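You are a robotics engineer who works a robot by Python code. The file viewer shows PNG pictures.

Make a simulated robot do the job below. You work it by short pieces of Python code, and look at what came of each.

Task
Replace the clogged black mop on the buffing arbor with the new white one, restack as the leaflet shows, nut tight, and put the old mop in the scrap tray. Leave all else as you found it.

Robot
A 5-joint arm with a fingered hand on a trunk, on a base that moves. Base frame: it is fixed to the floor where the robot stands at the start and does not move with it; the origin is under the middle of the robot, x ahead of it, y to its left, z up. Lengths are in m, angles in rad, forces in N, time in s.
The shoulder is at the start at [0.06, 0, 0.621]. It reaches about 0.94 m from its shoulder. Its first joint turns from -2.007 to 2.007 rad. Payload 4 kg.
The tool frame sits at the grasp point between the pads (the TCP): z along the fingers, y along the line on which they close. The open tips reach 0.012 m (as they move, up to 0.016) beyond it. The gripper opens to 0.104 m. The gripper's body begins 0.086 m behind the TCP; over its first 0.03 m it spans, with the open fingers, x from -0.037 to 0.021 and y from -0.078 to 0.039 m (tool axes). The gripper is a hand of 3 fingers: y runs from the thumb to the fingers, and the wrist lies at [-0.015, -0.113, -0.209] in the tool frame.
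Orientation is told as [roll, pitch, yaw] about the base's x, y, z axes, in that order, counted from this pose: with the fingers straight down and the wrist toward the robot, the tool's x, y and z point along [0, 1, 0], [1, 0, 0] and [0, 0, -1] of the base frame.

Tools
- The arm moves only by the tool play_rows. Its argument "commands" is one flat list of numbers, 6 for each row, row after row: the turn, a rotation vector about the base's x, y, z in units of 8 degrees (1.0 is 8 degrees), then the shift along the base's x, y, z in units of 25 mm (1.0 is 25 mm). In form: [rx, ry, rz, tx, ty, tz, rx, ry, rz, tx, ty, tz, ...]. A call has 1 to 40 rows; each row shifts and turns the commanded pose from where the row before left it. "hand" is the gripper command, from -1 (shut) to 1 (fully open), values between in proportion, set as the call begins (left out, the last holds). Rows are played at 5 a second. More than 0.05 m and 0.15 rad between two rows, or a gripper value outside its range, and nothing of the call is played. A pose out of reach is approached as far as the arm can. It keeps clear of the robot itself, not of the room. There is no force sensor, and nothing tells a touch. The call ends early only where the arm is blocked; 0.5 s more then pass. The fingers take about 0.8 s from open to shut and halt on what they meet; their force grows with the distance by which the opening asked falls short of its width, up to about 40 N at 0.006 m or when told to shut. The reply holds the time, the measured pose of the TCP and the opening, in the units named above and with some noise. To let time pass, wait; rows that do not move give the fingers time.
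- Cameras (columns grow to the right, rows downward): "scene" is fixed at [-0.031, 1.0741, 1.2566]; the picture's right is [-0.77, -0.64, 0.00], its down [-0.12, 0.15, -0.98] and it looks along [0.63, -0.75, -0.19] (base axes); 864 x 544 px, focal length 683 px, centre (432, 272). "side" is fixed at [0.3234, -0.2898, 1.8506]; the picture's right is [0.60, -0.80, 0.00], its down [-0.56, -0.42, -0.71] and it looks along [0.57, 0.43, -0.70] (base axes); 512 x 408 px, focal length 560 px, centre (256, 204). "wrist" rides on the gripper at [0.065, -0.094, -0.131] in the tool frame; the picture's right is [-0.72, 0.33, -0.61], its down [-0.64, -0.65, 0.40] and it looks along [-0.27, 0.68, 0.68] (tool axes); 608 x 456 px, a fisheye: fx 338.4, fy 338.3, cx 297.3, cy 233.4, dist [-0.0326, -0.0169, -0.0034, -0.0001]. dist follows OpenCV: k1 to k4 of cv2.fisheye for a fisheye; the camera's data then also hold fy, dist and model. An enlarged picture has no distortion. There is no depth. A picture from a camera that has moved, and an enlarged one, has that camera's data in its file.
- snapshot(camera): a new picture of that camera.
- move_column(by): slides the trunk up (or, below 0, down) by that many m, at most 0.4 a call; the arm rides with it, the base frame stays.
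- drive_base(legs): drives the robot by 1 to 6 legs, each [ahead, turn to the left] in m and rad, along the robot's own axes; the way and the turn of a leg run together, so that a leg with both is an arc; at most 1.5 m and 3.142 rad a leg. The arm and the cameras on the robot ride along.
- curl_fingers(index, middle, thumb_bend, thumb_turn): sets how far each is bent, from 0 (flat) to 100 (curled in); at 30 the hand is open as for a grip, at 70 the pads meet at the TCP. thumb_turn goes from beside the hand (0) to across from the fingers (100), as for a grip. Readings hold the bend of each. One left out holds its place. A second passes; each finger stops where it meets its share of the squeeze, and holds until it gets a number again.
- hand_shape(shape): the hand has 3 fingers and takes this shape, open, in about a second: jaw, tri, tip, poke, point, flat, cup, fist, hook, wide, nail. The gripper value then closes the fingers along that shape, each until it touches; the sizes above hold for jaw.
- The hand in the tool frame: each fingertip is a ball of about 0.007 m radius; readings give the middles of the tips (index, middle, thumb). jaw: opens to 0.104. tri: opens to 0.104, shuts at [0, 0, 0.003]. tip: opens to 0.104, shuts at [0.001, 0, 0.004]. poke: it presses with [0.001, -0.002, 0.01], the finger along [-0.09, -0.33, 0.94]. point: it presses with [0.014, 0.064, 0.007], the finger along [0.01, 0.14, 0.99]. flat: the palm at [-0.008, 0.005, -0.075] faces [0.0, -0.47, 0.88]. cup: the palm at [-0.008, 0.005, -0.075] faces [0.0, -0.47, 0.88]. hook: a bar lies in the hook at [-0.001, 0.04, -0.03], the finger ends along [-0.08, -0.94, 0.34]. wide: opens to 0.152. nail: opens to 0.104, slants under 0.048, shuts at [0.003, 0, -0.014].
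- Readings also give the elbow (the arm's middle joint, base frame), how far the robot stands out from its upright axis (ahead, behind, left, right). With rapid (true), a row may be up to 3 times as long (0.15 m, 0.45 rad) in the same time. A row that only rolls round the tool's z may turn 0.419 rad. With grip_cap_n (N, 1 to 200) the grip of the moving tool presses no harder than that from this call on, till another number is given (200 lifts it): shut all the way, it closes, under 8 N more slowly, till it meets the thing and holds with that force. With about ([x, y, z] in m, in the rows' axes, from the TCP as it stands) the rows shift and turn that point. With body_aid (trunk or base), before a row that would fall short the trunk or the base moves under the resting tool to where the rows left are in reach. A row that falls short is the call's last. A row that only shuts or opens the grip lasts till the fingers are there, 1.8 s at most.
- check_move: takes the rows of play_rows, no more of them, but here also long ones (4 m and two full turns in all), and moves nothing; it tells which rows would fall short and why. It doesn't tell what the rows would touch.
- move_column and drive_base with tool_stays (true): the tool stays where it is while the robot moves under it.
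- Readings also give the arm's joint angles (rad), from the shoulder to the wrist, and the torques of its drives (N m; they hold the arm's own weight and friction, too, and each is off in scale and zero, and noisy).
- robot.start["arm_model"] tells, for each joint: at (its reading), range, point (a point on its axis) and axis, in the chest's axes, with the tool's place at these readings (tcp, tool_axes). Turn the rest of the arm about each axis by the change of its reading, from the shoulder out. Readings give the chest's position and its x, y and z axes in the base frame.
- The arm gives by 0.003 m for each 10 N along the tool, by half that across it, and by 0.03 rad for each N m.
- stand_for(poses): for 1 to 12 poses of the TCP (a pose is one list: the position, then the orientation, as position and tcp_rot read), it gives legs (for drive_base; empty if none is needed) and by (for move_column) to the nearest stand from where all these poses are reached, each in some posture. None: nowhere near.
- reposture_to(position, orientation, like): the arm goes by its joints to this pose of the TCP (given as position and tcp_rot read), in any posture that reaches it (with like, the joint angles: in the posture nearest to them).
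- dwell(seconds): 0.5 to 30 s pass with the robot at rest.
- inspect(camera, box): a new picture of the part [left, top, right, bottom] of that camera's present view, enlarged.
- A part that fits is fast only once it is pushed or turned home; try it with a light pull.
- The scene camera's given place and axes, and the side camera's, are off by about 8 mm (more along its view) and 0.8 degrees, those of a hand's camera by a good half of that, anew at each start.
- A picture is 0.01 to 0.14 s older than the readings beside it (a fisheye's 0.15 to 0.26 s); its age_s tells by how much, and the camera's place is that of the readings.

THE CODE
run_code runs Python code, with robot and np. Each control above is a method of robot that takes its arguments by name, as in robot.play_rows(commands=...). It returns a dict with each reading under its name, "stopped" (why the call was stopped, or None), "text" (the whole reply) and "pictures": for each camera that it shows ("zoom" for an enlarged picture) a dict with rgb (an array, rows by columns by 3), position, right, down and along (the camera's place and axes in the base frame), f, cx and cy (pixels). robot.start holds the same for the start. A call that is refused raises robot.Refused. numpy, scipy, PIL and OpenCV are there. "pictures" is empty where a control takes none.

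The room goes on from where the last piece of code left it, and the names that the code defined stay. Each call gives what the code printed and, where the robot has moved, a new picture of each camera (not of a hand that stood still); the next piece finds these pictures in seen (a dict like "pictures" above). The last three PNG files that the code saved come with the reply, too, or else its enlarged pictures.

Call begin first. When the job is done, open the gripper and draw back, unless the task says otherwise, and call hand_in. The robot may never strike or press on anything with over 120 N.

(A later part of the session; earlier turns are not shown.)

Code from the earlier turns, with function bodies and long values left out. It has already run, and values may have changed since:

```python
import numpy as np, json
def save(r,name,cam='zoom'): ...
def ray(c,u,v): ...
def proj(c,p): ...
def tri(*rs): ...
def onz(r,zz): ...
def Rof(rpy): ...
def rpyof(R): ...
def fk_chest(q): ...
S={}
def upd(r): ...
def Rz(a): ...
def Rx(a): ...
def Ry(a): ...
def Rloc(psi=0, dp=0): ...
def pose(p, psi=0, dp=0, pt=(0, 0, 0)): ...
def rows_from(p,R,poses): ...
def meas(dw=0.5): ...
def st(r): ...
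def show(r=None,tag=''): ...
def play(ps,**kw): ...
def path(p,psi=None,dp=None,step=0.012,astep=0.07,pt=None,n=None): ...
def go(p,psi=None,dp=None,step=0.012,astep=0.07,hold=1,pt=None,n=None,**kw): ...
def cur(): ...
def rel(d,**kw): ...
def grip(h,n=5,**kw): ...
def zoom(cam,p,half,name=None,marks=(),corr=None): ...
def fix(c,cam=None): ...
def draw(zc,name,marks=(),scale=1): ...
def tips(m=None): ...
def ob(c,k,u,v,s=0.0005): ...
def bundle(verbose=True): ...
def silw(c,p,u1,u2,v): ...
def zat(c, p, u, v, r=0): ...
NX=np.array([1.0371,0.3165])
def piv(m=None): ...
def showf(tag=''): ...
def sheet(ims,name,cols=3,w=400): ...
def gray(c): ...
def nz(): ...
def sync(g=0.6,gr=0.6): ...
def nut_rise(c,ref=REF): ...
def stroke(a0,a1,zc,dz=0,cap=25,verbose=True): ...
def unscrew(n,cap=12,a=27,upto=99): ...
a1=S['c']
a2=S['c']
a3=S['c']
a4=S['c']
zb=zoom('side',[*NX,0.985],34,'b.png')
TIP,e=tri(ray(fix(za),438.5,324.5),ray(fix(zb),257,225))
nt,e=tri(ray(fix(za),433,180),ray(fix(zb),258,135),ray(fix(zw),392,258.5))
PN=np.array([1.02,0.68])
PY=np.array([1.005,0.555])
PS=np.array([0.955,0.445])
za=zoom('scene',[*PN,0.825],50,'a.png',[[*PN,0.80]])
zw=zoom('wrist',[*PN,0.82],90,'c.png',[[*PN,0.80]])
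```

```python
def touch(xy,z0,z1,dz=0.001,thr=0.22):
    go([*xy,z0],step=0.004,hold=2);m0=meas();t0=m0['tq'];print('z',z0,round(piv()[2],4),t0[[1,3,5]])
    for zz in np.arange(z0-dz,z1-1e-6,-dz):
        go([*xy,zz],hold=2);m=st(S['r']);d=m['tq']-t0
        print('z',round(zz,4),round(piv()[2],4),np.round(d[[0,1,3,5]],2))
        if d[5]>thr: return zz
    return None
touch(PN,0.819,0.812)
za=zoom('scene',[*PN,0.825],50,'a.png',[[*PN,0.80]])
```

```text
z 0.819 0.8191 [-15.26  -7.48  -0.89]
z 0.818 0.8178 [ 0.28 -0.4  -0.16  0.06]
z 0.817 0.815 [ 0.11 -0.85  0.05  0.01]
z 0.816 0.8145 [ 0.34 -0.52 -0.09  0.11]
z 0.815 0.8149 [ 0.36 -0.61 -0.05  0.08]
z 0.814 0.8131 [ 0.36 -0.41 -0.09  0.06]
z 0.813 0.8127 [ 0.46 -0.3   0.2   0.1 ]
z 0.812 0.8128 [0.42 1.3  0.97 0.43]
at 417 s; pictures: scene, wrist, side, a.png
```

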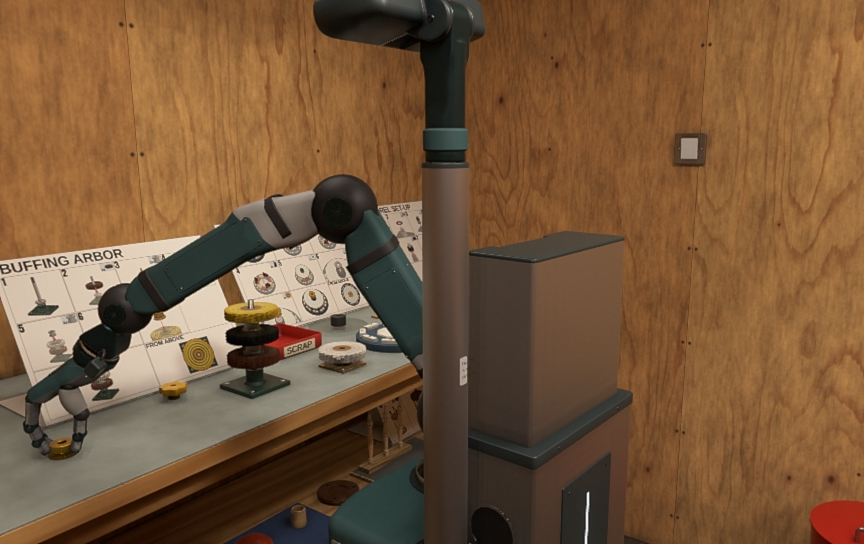

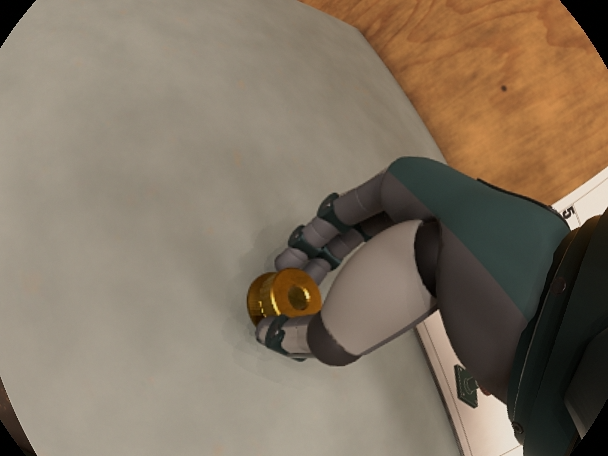

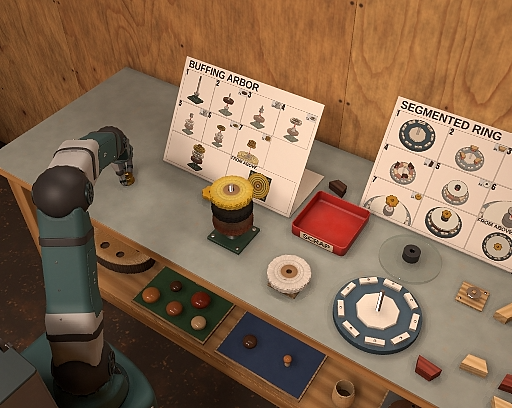

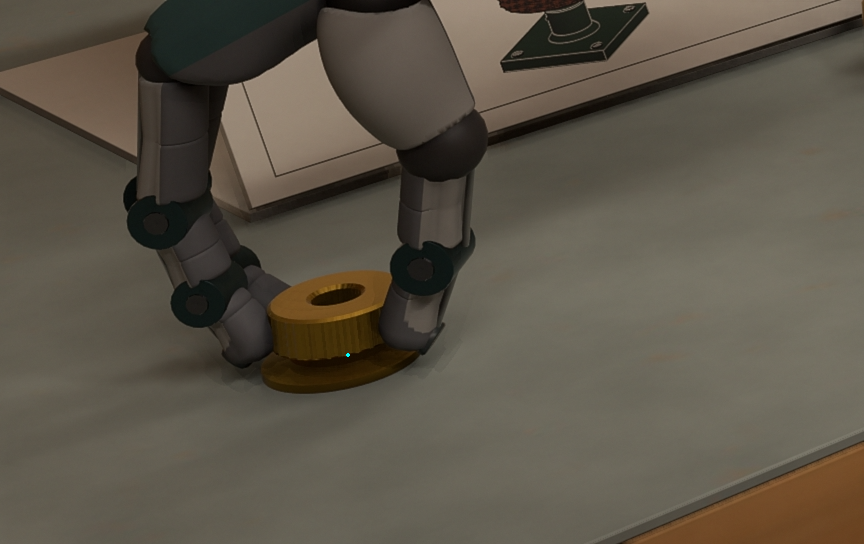

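```python
grip(0.0,n=5);meas();sync(0.5,0.5);NUTPARK=piv().copy();print(NUTPARK)
zw=zoom('wrist',[*PN,0.82],70);NUTPARK_W=zw
go([*PN,0.86],step=0.008);go([*PN,1.02],step=0.02)
go([*NX,1.03],step=0.02)
robot.hand_shape(shape='wide');grip(0.7,n=5)
S['pt']=np.array([-0.001,0,0.003])
AX=np.array([1.0369,0.3165])
go([*AX,0.99]);meas();print(sync(0.6,0.6))
go([*AX,0.948],step=0.007,hold=2);meas();showf()
T=tips()
za=zoom('scene',[*AX,0.955],50,'a.png',T);zb=zoom('side',[*AX,0.955],42,'b.png',T)
```

```text
[1.0209 0.6807 0.8123]
(array([ 0.3, -0.4, -1. ]), array([-0.   , -0.006, -0.   ]))
 piv err [-0.6 -0.5  0.2] rerr [-0.    -0.006 -0.   ] w 0.1278 tips [[5.9, 70.8, -5.2], [-10.8, 71.6, -3.6], [0.0, -72.0, -5.1]] tq [-0.09 -8.49 -7.74 -0.69  0.05]
at 434 s; pictures: scene, wrist, side, a.png, b.png
```

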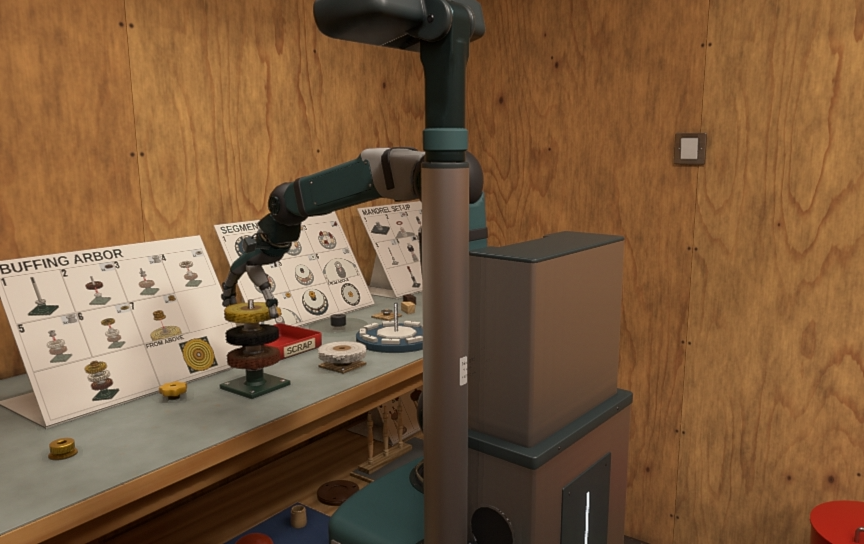

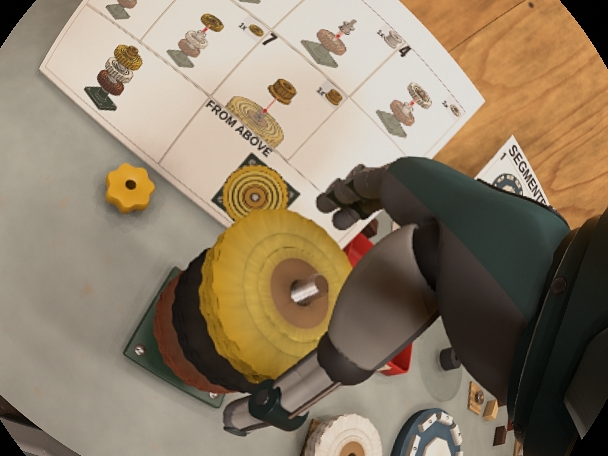

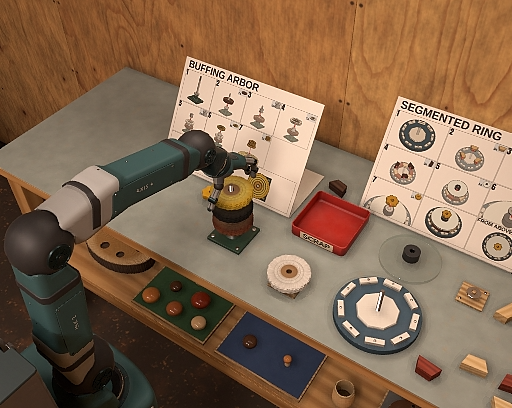

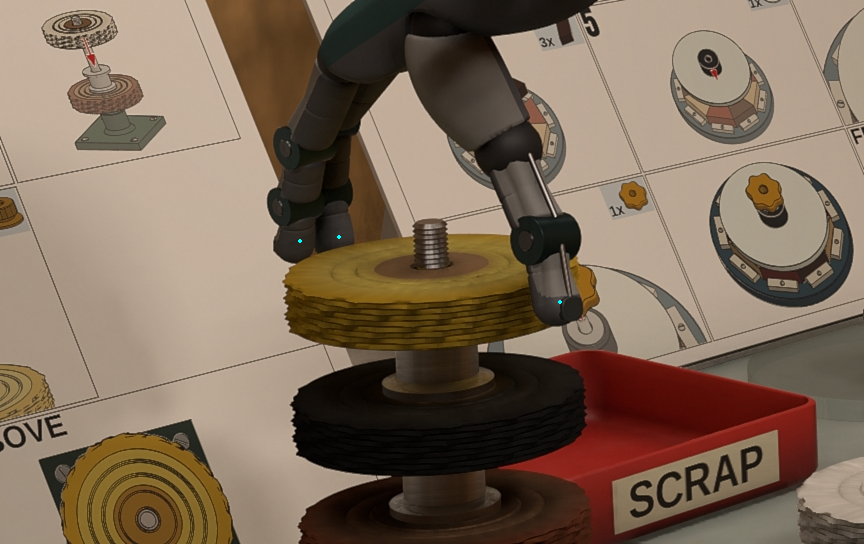

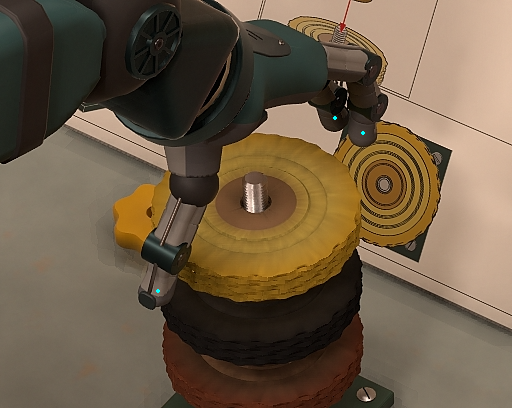

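```python
go([*AX,0.949]);grip(-1,n=8,grip_cap_n=14);showf('grip')
a1=zoom('scene',[*AX,0.955],50)
rel([0,0,0.006],step=0.002,hold=2);showf('lift')
a2=zoom('scene',[*AX,0.955],50)
sheet([a1,a2],'a.png',cols=1,w=864)
```

```text
grip piv err [-0.8 -0.6  0.1] rerr [-0.    -0.004 -0.   ] w 0.0936 tips [[6.0, 55.2, 4.2], [-11.2, 54.7, 4.1], [-0.7, -54.7, 2.9]] tq [ 0.44 -7.12 -7.47 -1.09  0.01]
lift piv err [-1.  -1.5 -1.5] rerr [-0.    -0.001 -0.   ] w 0.0906 tips [[6.3, 55.2, 3.4], [-11.2, 54.7, 4.1], [-0.6, -53.9, 1.8]] tq [-0.27 -9.43 -8.52 -1.37  0.09]
at 439 s; pictures: scene, wrist, side, a.png
```

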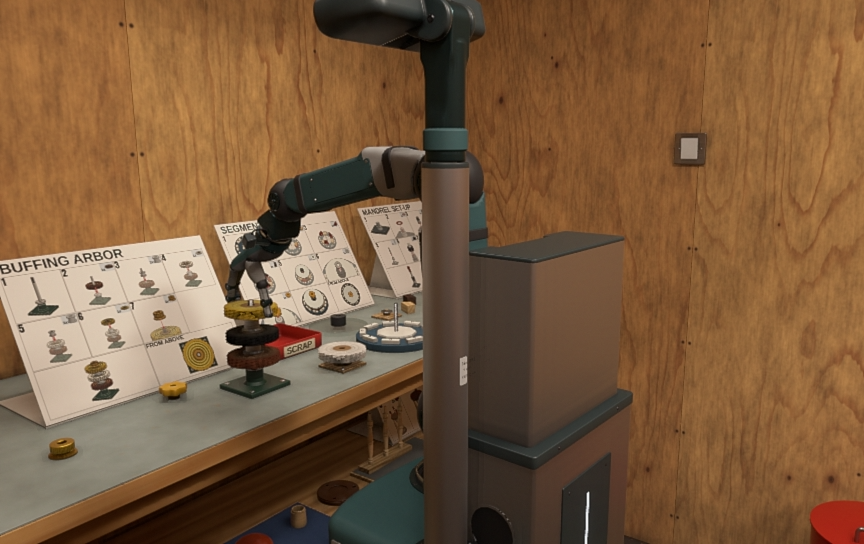

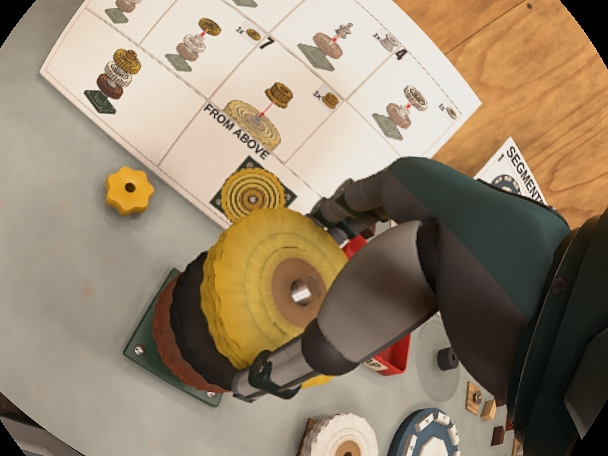

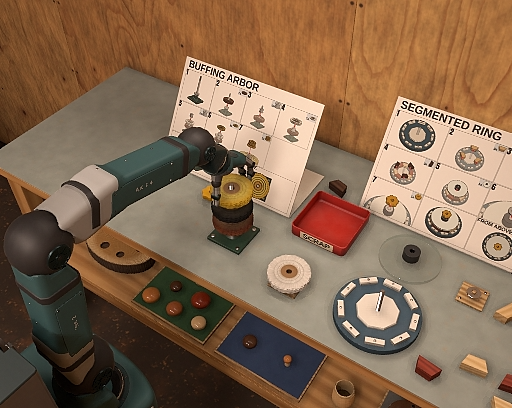

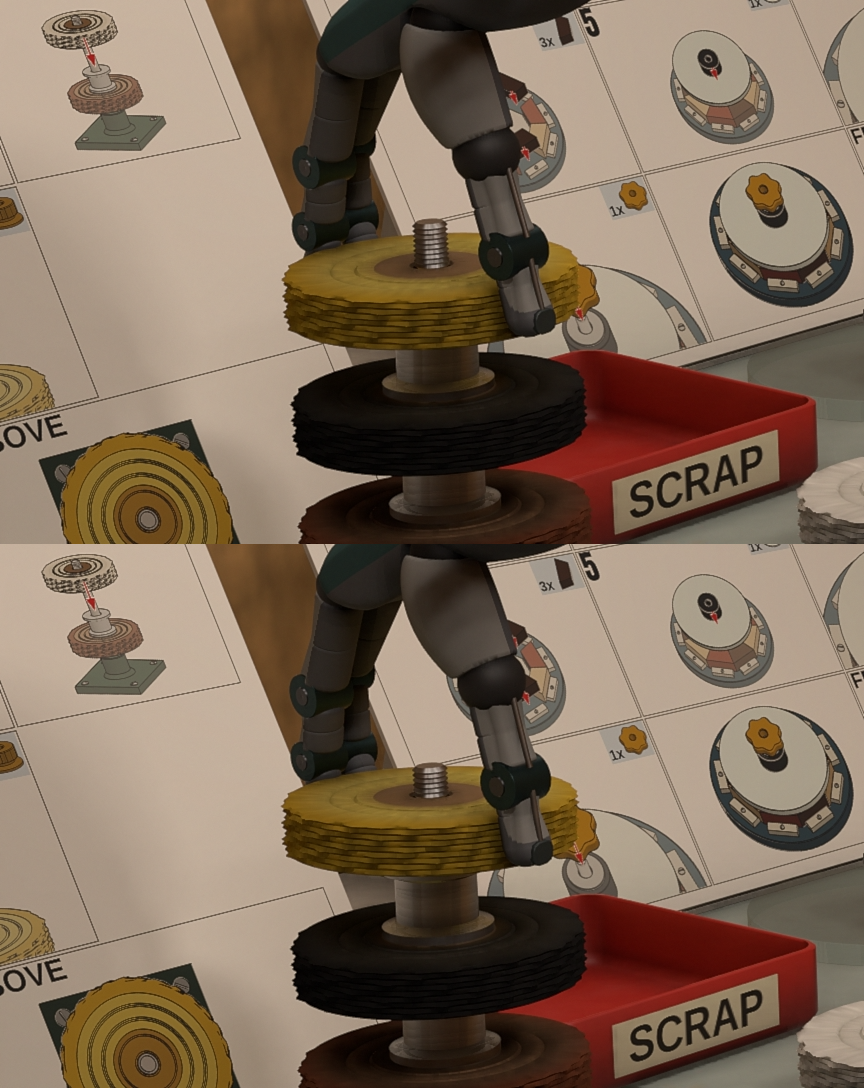

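```python
rel([-0.001,0,0.004],step=0.002,hold=1);showf('lift')
rel([0,0,0.012],step=0.002,hold=1);showf('lift')
rel([0,0,0.016],step=0.002,hold=1);showf('lift')
rel([0,0,0.015],step=0.005,hold=2);meas();showf('lift')
za=zoom('scene',[*AX,0.975],50,'a.png');zb=zoom('side',[*AX,0.99],40,'b.png');zw=zoom('wrist',piv(),110,'c.png')
```

```text
lift piv err [ 0.2  0.1 -0.3] rerr [-0.    -0.001 -0.   ] w 0.0907 tips [[6.3, 55.2, 3.4], [-11.2, 54.7, 4.1], [0.2, -53.9, 2.4]] tq [-0.26 -8.48 -8.15 -0.96  0.08]
lift piv err [ 0.3 -0.2  1.2] rerr [-0.    -0.001 -0.   ] w 0.0921 tips [[6.3, 55.2, 3.4], [-11.2, 54.7, 4.1], [0.2, -53.9, 2.4]] tq [-0.25 -8.96 -8.11 -0.82  0.06]
lift piv err [ 0.1 -1.6  0.7] rerr [-0.    -0.001 -0.   ] w 0.0925 tips [[6.3, 55.2, 3.4], [-11.2, 54.7, 4.1], [0.2, -53.9, 2.4]] tq [-0.12 -8.46 -7.95 -0.72  0.06]
lift piv err [ 0.4  0.7 -0.2] rerr [-0.    -0.001 -0.   ] w 0.0923 tips [[6.3, 55.2, 3.4], [-11.2, 54.7, 4.1], [0.2, -53.9, 2.4]] tq [-0.08 -8.59 -7.93 -0.75  0.07]
at 446 s; pictures: scene, wrist, side, a.png, b.png, c.png
```

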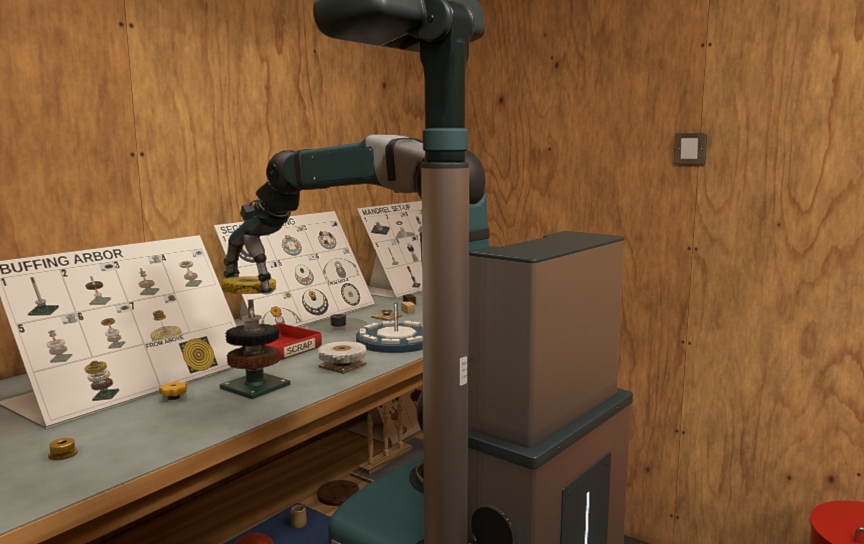

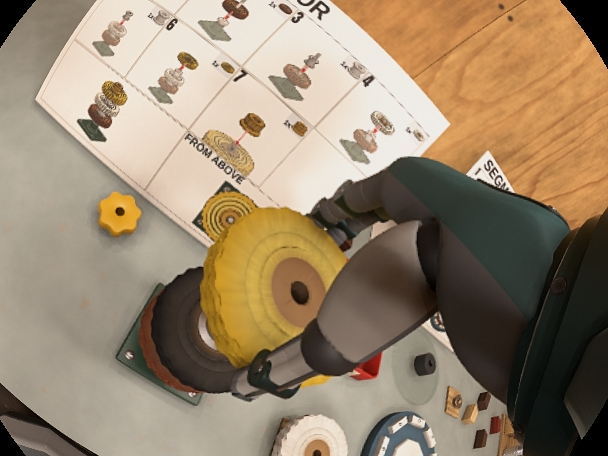

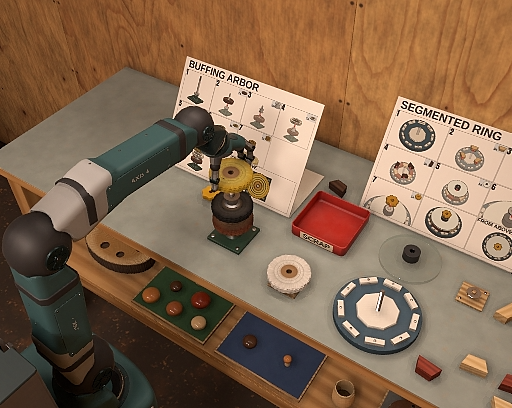

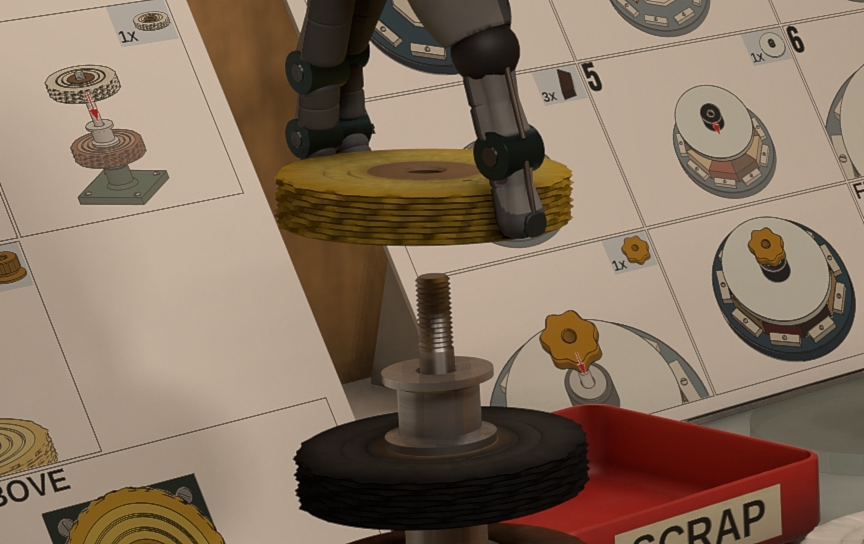

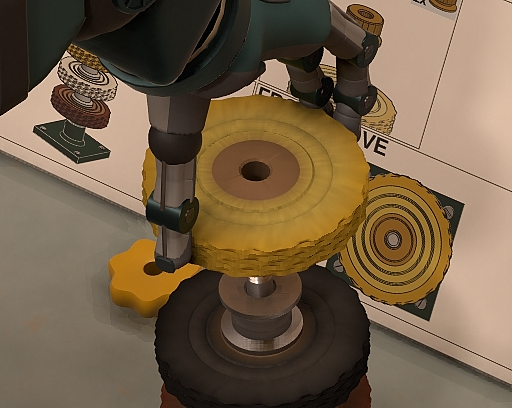

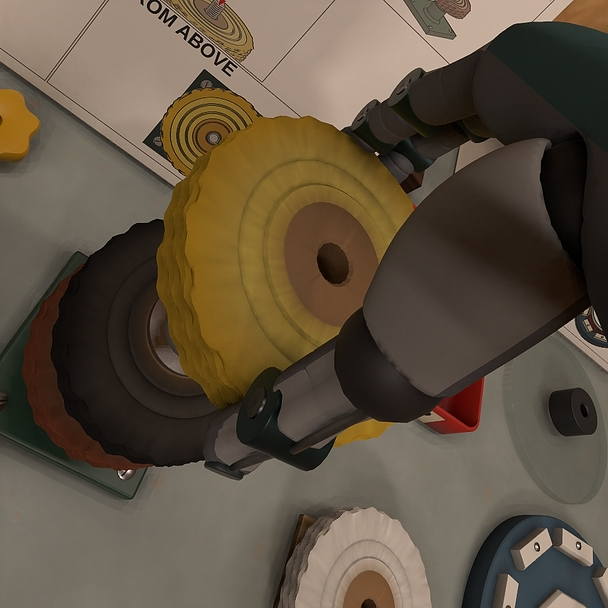

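```python
ht,e=tri(ray(fix(za),424.5,170.5),ray(fix(zb),255.5,171),ray(fix(zw),333.5,264));print('hole top',ht,e,ht-piv())
go([*AX,1.015]);go([*PY,1.015],step=0.016);go([*PY,0.83],step=0.014);meas();print(sync(0.5,0.5))
touch(PY,0.813,0.805,thr=0.25)
za=zoom('scene',[*PY,0.82],50,'a.png')
```

```text
hole top [1.0379 0.3161 1.0105] [0.0003, 0.0005, 0.0003] [ 0.0016 -0.0011  0.0087]
(array([-0.8, -2.6,  0.3]), array([-0.001,  0.003, -0.001]))
z 0.813 0.8131 [-11.86  -7.07  -0.75]
z 0.812 0.8124 [ 0.21 -0.08  0.42  0.1 ]
z 0.811 0.8124 [ 0.15  0.31  0.13 -0.01]
z 0.81 0.8092 [0.16 0.79 0.41 0.16]
z 0.809 0.8101 [0.43 1.03 0.51 0.21]
z 0.808 0.8098 [-0.03  1.43  1.4   0.43]
at 460 s; pictures: scene, wrist, side, a.png
```

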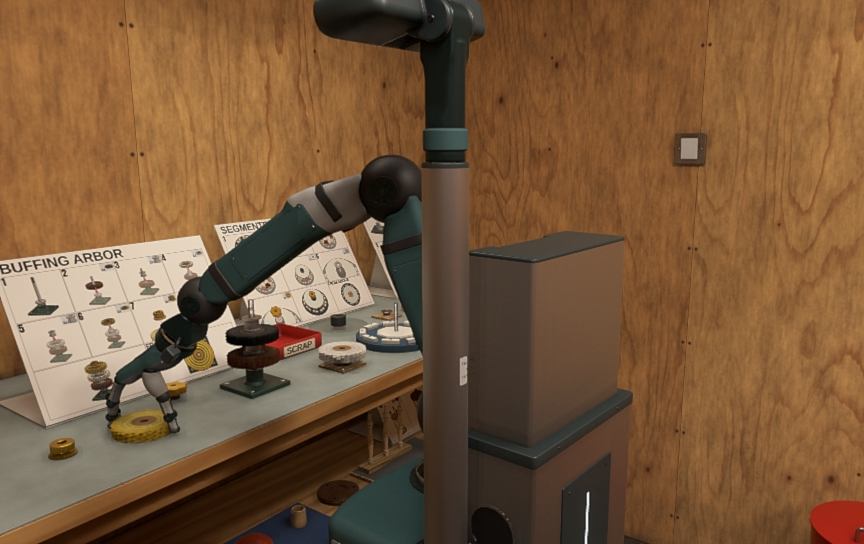

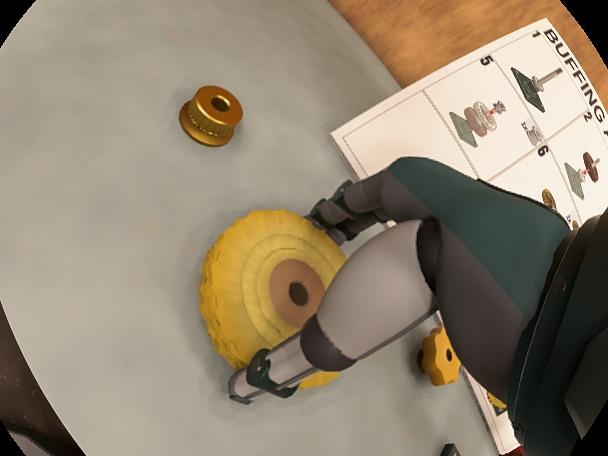

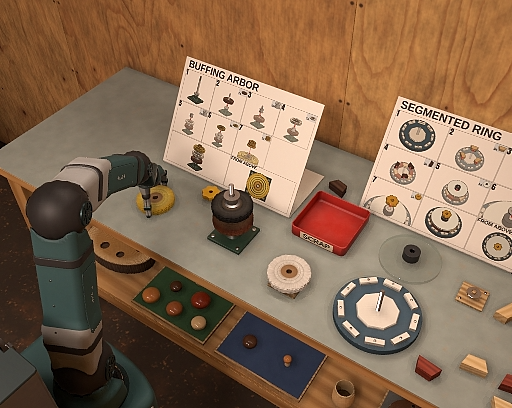

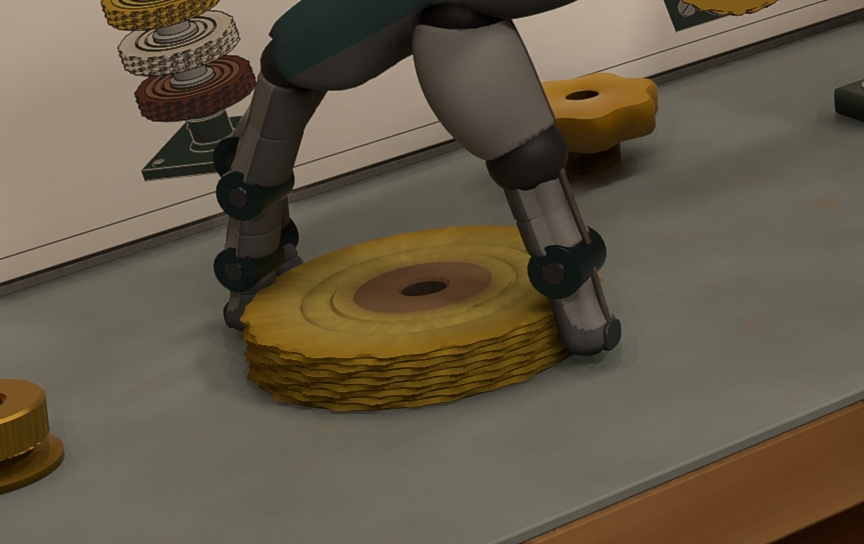

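```python
rel([0,0,0.001]);grip(0.7,n=5);meas();sync(0.5,0.5);YPARK=piv().copy();print(YPARK)
YPARK_W=zoom('wrist',[*PY,0.815],110)
go([*PY,0.85],step=0.008);go([*PY,1.02],step=0.02)
c=zoom('scene',[*AX,0.93],45,'a.png');cs=zoom('side',[*AX,0.94],34,'b.png');SP_REF=(c,cs)
robot.hand_shape(shape='tri');grip(0.15,n=4);S['pt']=np.array([0,0,0.0035])
go([*AX,1.02],step=0.02);meas();print(sync(0.6,0.6))
for zz in np.arange(0.91,0.945,0.005): print(round(zz,3),proj(fix(c),[AX[0]-0.019*0.816,AX[1]+0.019*0.578,zz]))
```

```text
[1.0063 0.5554 0.8098]
(array([ 0.8,  1. , -1.5]), array([ 0.001, -0.001,  0.005]))
0.91 [437.144  347.0426]
0.915 [436.3015 331.6201]
0.92 [435.4579 316.1754]
0.925 [434.613  300.7086]
0.93 [433.767  285.2195]
0.935 [432.9197 269.7082]
0.94 [432.0712 254.1745]
at 474 s; pictures: scene, wrist, side, a.png, b.png
```

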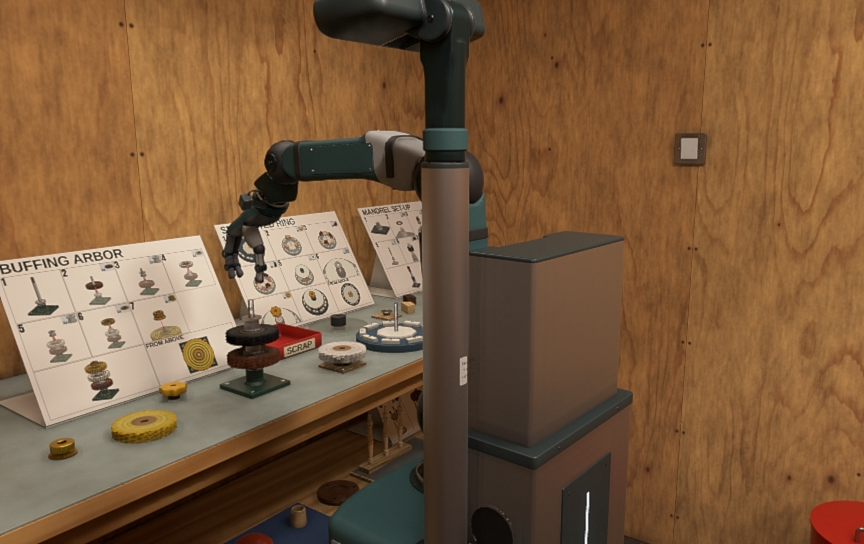

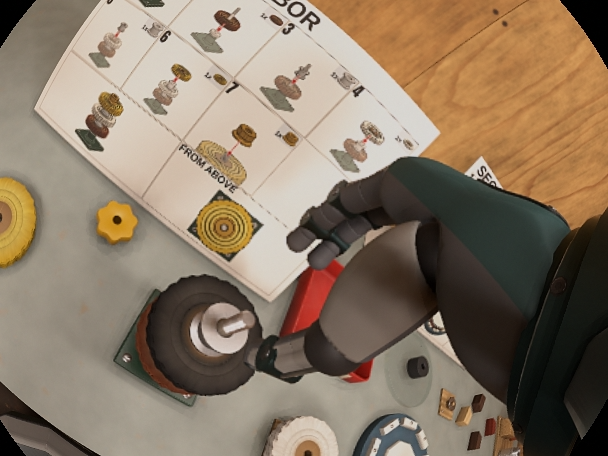

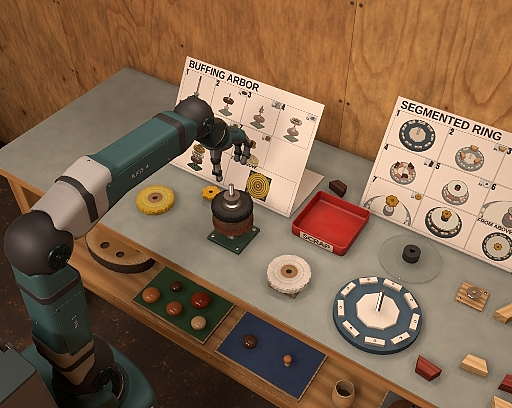

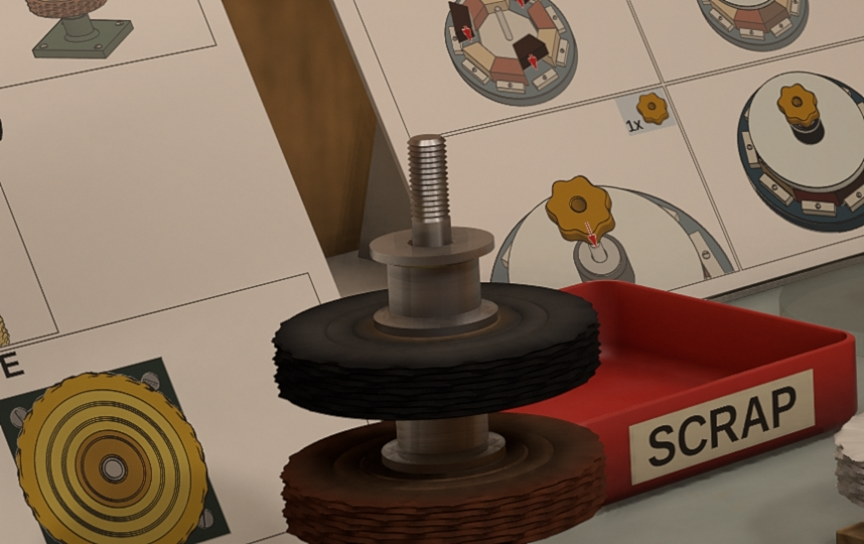

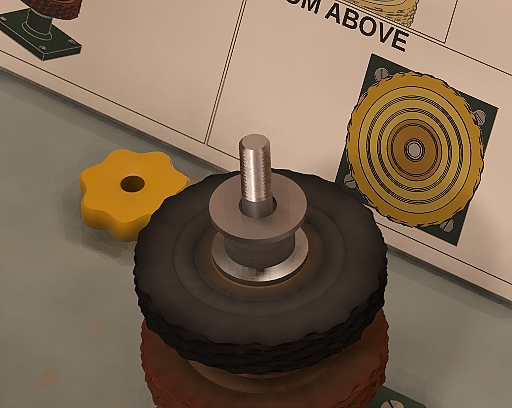

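```python
go([*AX,0.96],step=0.012);meas();sync(0.5,0.5);go([*AX,0.9355],step=0.006,hold=2);showf('open')
grip(-1,n=7,grip_cap_n=10);showf('grip')
a1=zoom('scene',[*AX,0.945],45)
rel([0,0,0.006],step=0.002,hold=2);showf('lift')
a2=zoom('scene',[*AX,0.945],45)
sheet([a1,a2],'a.png',cols=1,w=864);zb=zoom('side',[*AX,0.945],34,'b.png');zw=zoom('wrist',piv(),70,'c.png')
```

```text
open piv err [-1.4  0.5  0.6] rerr [-0.001 -0.001  0.005] w 0.0591 tips [[9.3, 37.0, 4.4], [-8.8, 36.8, 3.6], [0.1, -37.9, 3.4]] tq [ 0.02 -8.7  -7.52 -0.68  0.06]
grip piv err [-1.6  0.5  0.5] rerr [-0.001 -0.001  0.005] w 0.0287 tips [[7.5, 17.8, 3.1], [-8.4, 19.2, 2.6], [0.5, -20.6, 2.5]] tq [-0.1  -9.05 -8.02 -0.68  0.07]
lift piv err [-0.8  0.3 -1.2] rerr [-0.001 -0.003  0.005] w 0.0225 tips [[9.3, 16.9, 4.4], [-9.7, 17.9, 4.3], [1.7, -19.5, 3.2]] tq [ 0.78 -9.16 -8.56 -1.    0.03]
at 482 s; pictures: scene, wrist, side, a.png, b.png, c.png
```

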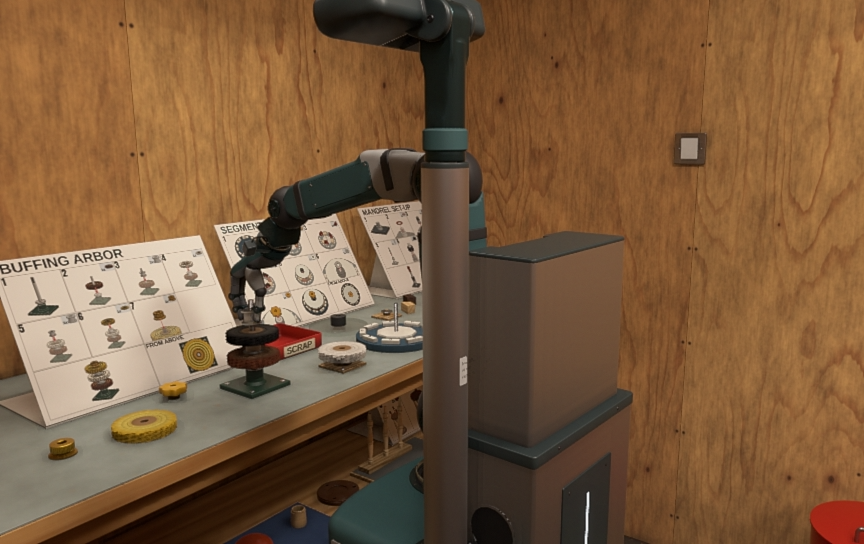

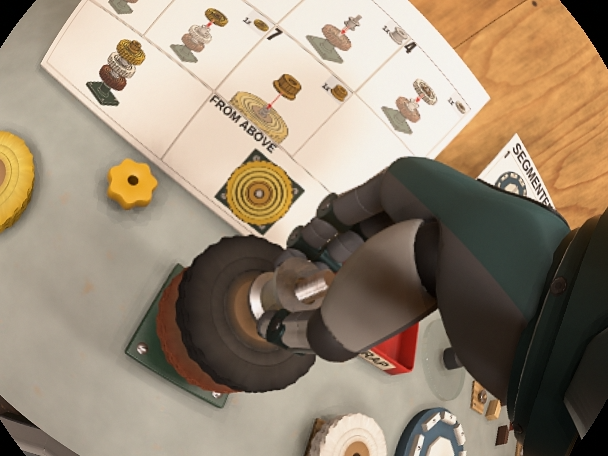

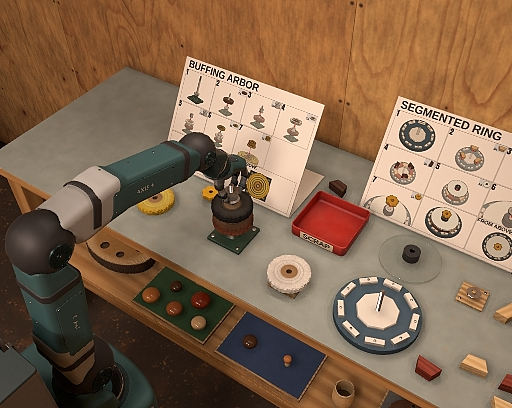

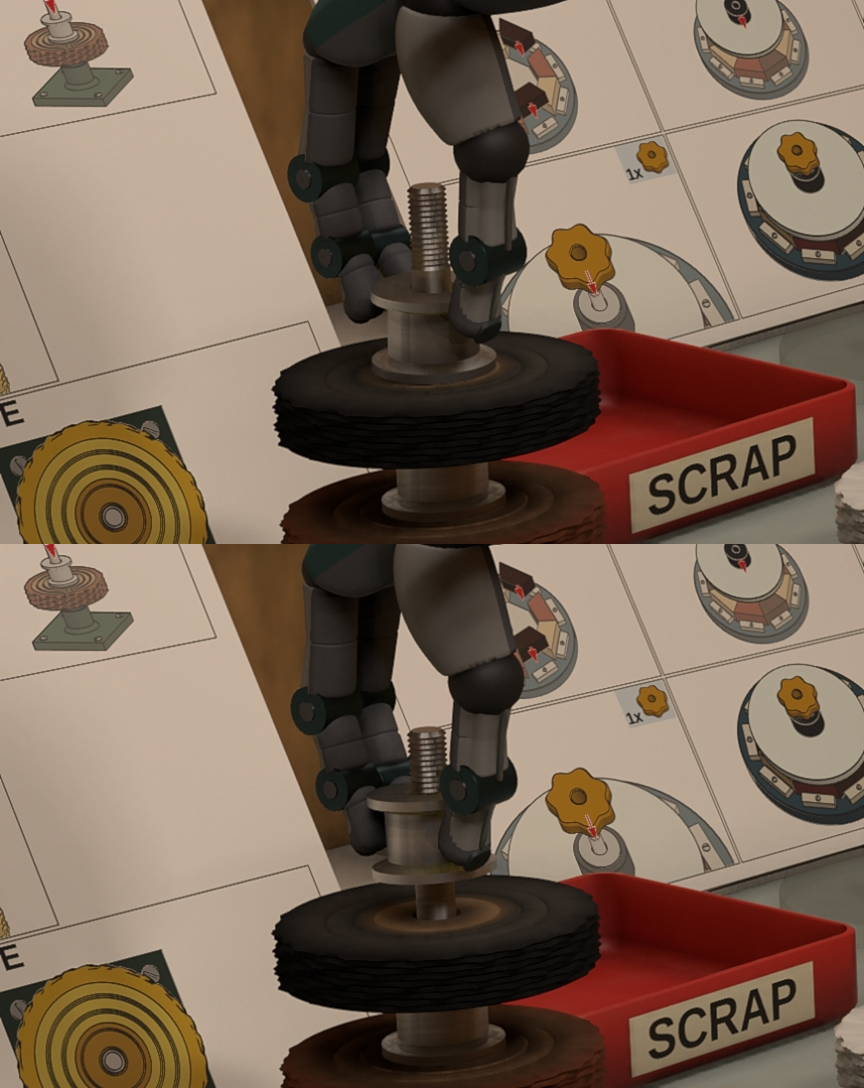

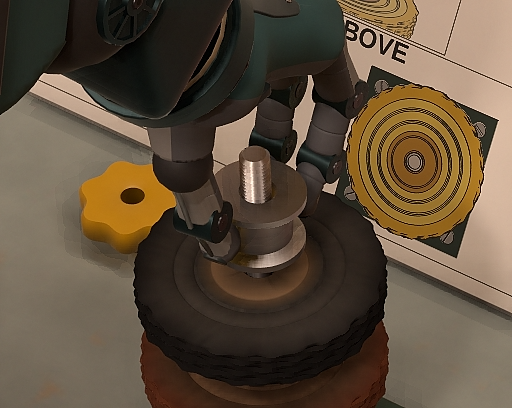

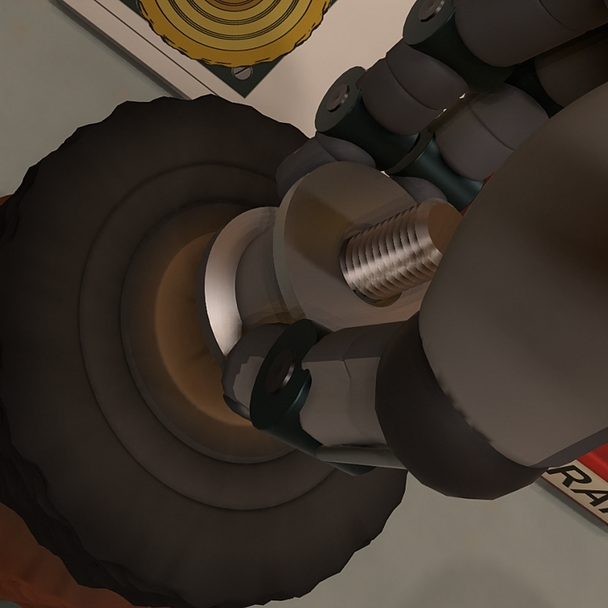

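```python
for k in range(4):
    rel([0,0,0.013],step=0.0025,hold=1);showf('lift')
rel([0,0,0.012],step=0.004,hold=2);meas();showf('lift')
za=zoom('scene',[*AX,0.99],45,'a.png');zb=zoom('side',[*AX,0.99],34,'b.png');zw=zoom('wrist',piv(),70,'c.png')
```

```text
lift piv err [-0.1  1.1 -0.7] rerr [-0.001 -0.001  0.005] w 0.0219 tips [[8.9, 15.9, 4.2], [-9.4, 16.7, 4.3], [1.7, -19.5, 3.2]] tq [ 0.58 -9.19 -8.8  -1.    0.06]
lift piv err [ 0.4  1.  -0.7] rerr [-0.001 -0.001  0.005] w 0.0232 tips [[8.9, 15.9, 4.2], [-8.2, 17.4, 3.1], [-0.1, -20.1, 1.6]] tq [ 0.02 -8.65 -8.42 -0.73  0.08]
lift piv err [0.2 0.7 0.7] rerr [-0.001 -0.001  0.005] w 0.0249 tips [[7.6, 16.7, 2.8], [-8.2, 17.4, 3.1], [-0.1, -20.1, 1.6]] tq [-0.15 -8.57 -7.7  -0.59  0.05]
lift piv err [0.1 1.9 1. ] rerr [-0.001 -0.001  0.005] w 0.0249 tips [[7.6, 16.7, 2.8], [-8.2, 17.4, 3.1], [-0.1, -20.1, 1.6]] tq [-0.16 -8.23 -7.86 -0.65  0.06]
lift piv err [ 0.5 -0.1  0.4] rerr [-0.001 -0.001  0.003] w 0.0249 tips [[7.6, 16.7, 2.8], [-8.2, 17.4, 3.1], [-0.1, -20.1, 1.6]] tq [-0.12 -8.76 -7.76 -0.71  0.06]
at 490 s; pictures: scene, wrist, side, a.png, b.png, c.png
```

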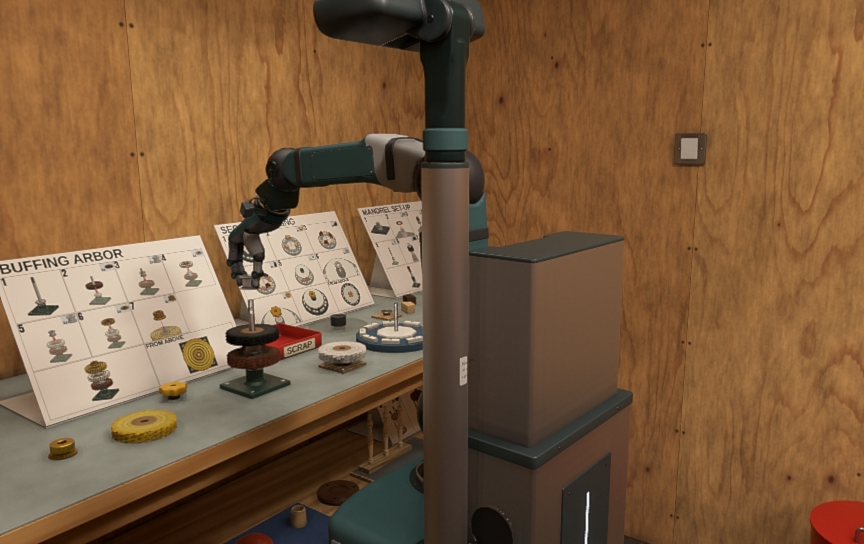

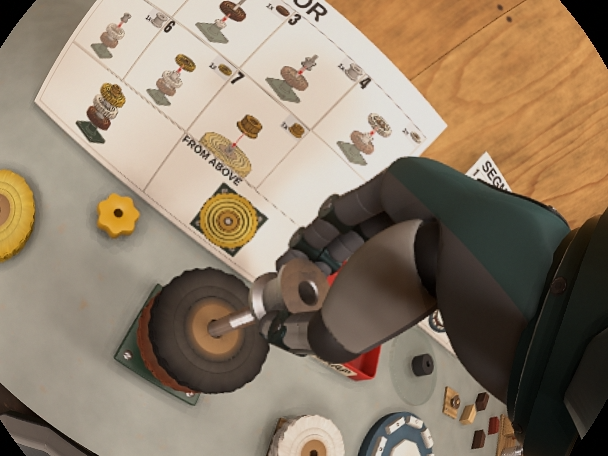

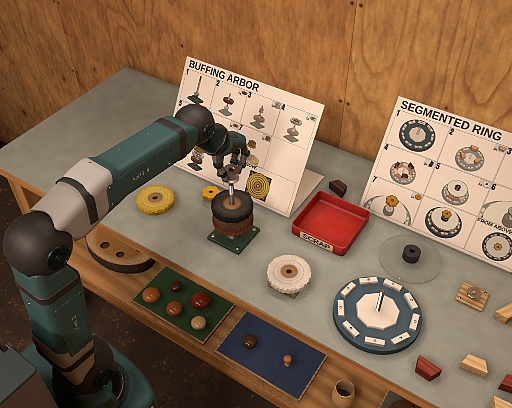

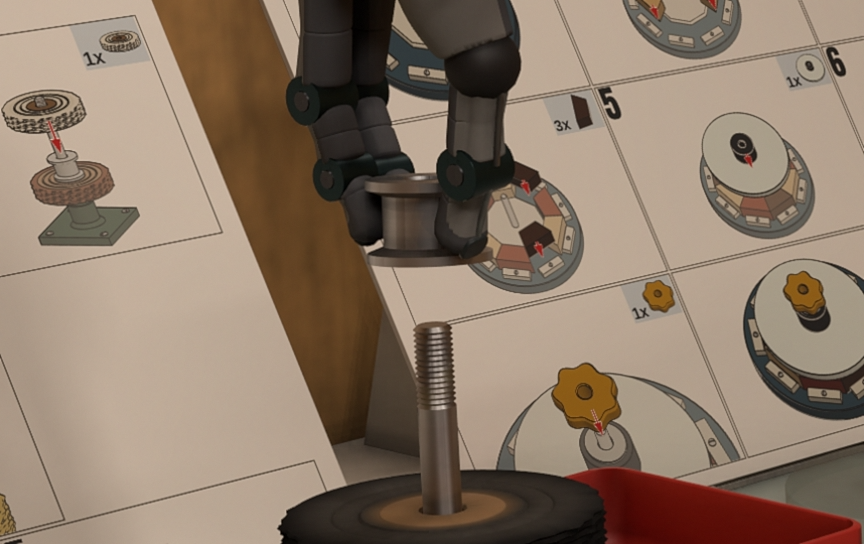

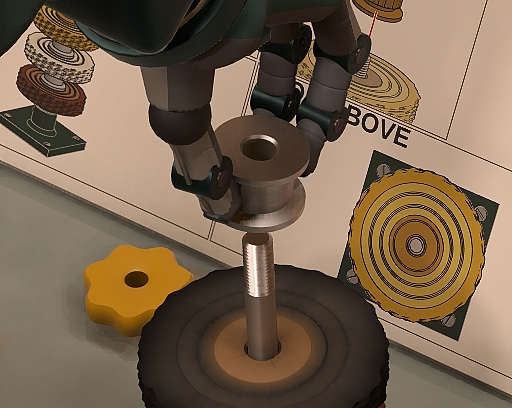

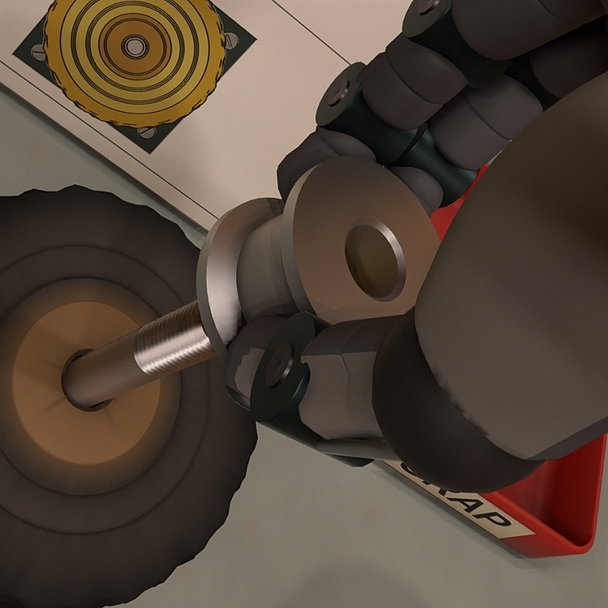

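```python
ht,e=tri(ray(fix(za),427,180),ray(fix(zb),258.5,147.5),ray(fix(zw),375.5,261.5));print('top',ht,e,ht-piv())
zb_=0.799+0.0265-(ht-piv())[2];print(zb_)
go([*AX,1.02]);go([*PS,1.02],step=0.016);go([*PS,0.835],step=0.014);meas();print(sync(0.5,0.5))
touch(PS,round(zb_+0.004,3),zb_-0.004,thr=0.25)
za=zoom('scene',[*PS,0.82],50,'a.png')
```

```text
top [1.0388 0.3141 1.0197] [0.0008, 0.0008, 0.0013] [ 0.0014 -0.0023  0.0138]
0.8116779923277405
(array([0.1, 0. , 1.1]), array([ 0.001, -0.001,  0.006]))
z 0.816 0.8166 [-7.33 -6.99 -0.7 ]
z 0.815 0.8159 [-0.04 -0.24  0.08 -0.01]
z 0.814 0.8158 [-0.03 -0.34  0.13 -0.03]
z 0.813 0.8134 [ 0.04 -0.14  0.26  0.01]
z 0.812 0.8118 [0.21 0.21 0.83 0.13]
z 0.811 0.8128 [0.13 1.02 0.97 0.09]
z 0.81 0.8126 [0.17 1.04 1.21 0.24]
z 0.809 0.8108 [0.39 1.41 1.76 0.4 ]
at 505 s; pictures: scene, wrist, side, a.png
```

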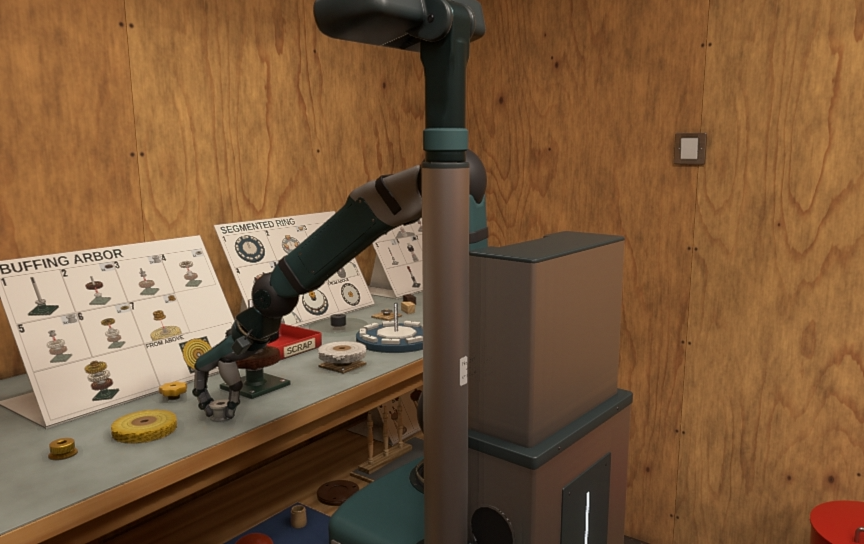

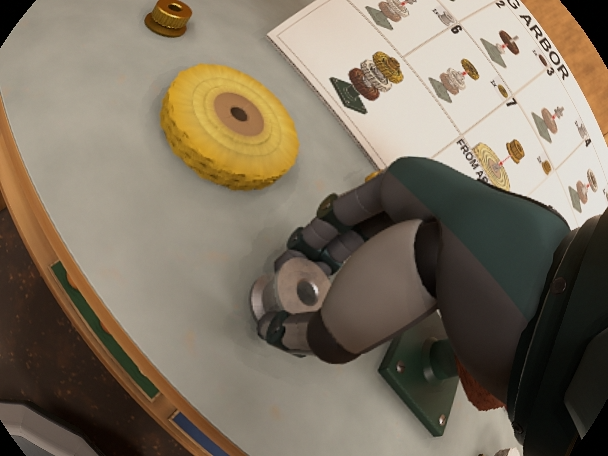

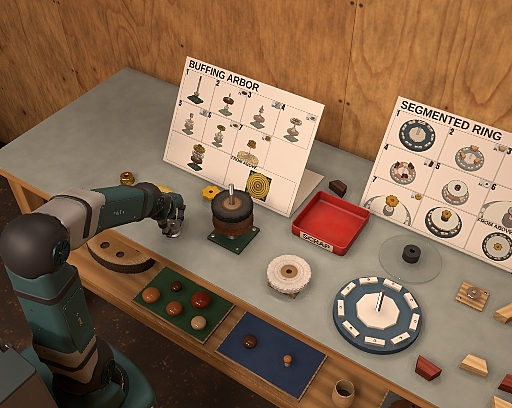

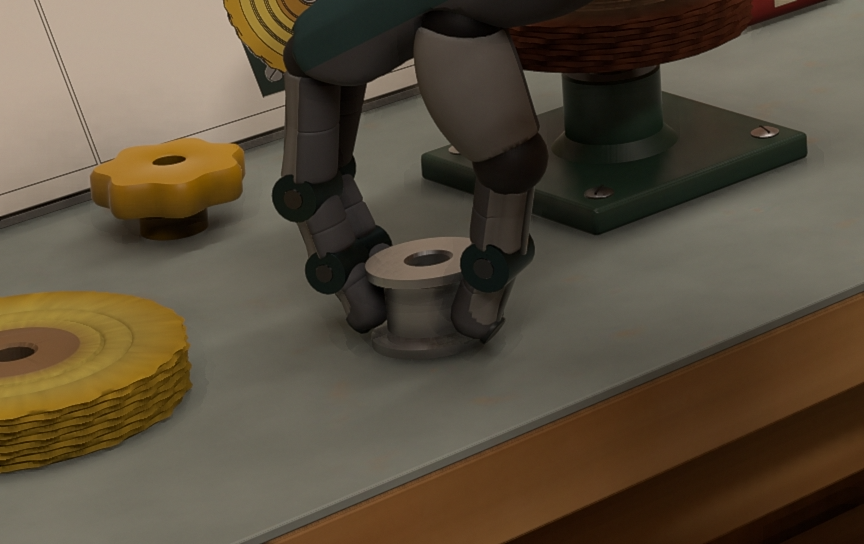

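```python
rel([0,0,0.002]);grip(-0.2,n=3);grip(0.15,n=4);meas();sync(0.5,0.5);SPARK=piv().copy();print(SPARK)
SPARK_W=zoom('wrist',[*PS,0.815],70)
go([*PS,0.86],step=0.008);go([*PS,1.03],step=0.02)
tr1=zoom('scene',[1.2,0.14,0.82],50,'a.png');tr2=zoom('side',[1.2,0.14,0.82],45,'b.png')
robot.hand_shape(shape='wide');grip(0.7,n=5);S['pt']=np.array([-0.001,0,0.003])
go([*AX,1.02],step=0.02);meas();print(sync(0.6,0.6))
go([AX[0]-0.0005,AX[1],0.92],step=0.008,hold=2);meas();showf()
za=zoom('scene',[*AX,0.95],50,'c.png')
```

```text
[0.9554 0.4464 0.8107]
(array([-1.6,  0.5,  0.3]), array([ 0.004,  0.007, -0.   ]))
 piv err [0.9 0.9 1. ] rerr [ 0.004 -0.007  0.001] w 0.1293 tips [[5.8, 71.2, -4.9], [-10.8, 71.4, -4.2], [0.1, -72.1, -6.4]] tq [-0.1  -8.76 -7.59 -0.68  0.05]
at 522 s; pictures: scene, wrist, side, a.png, b.png, c.png
```

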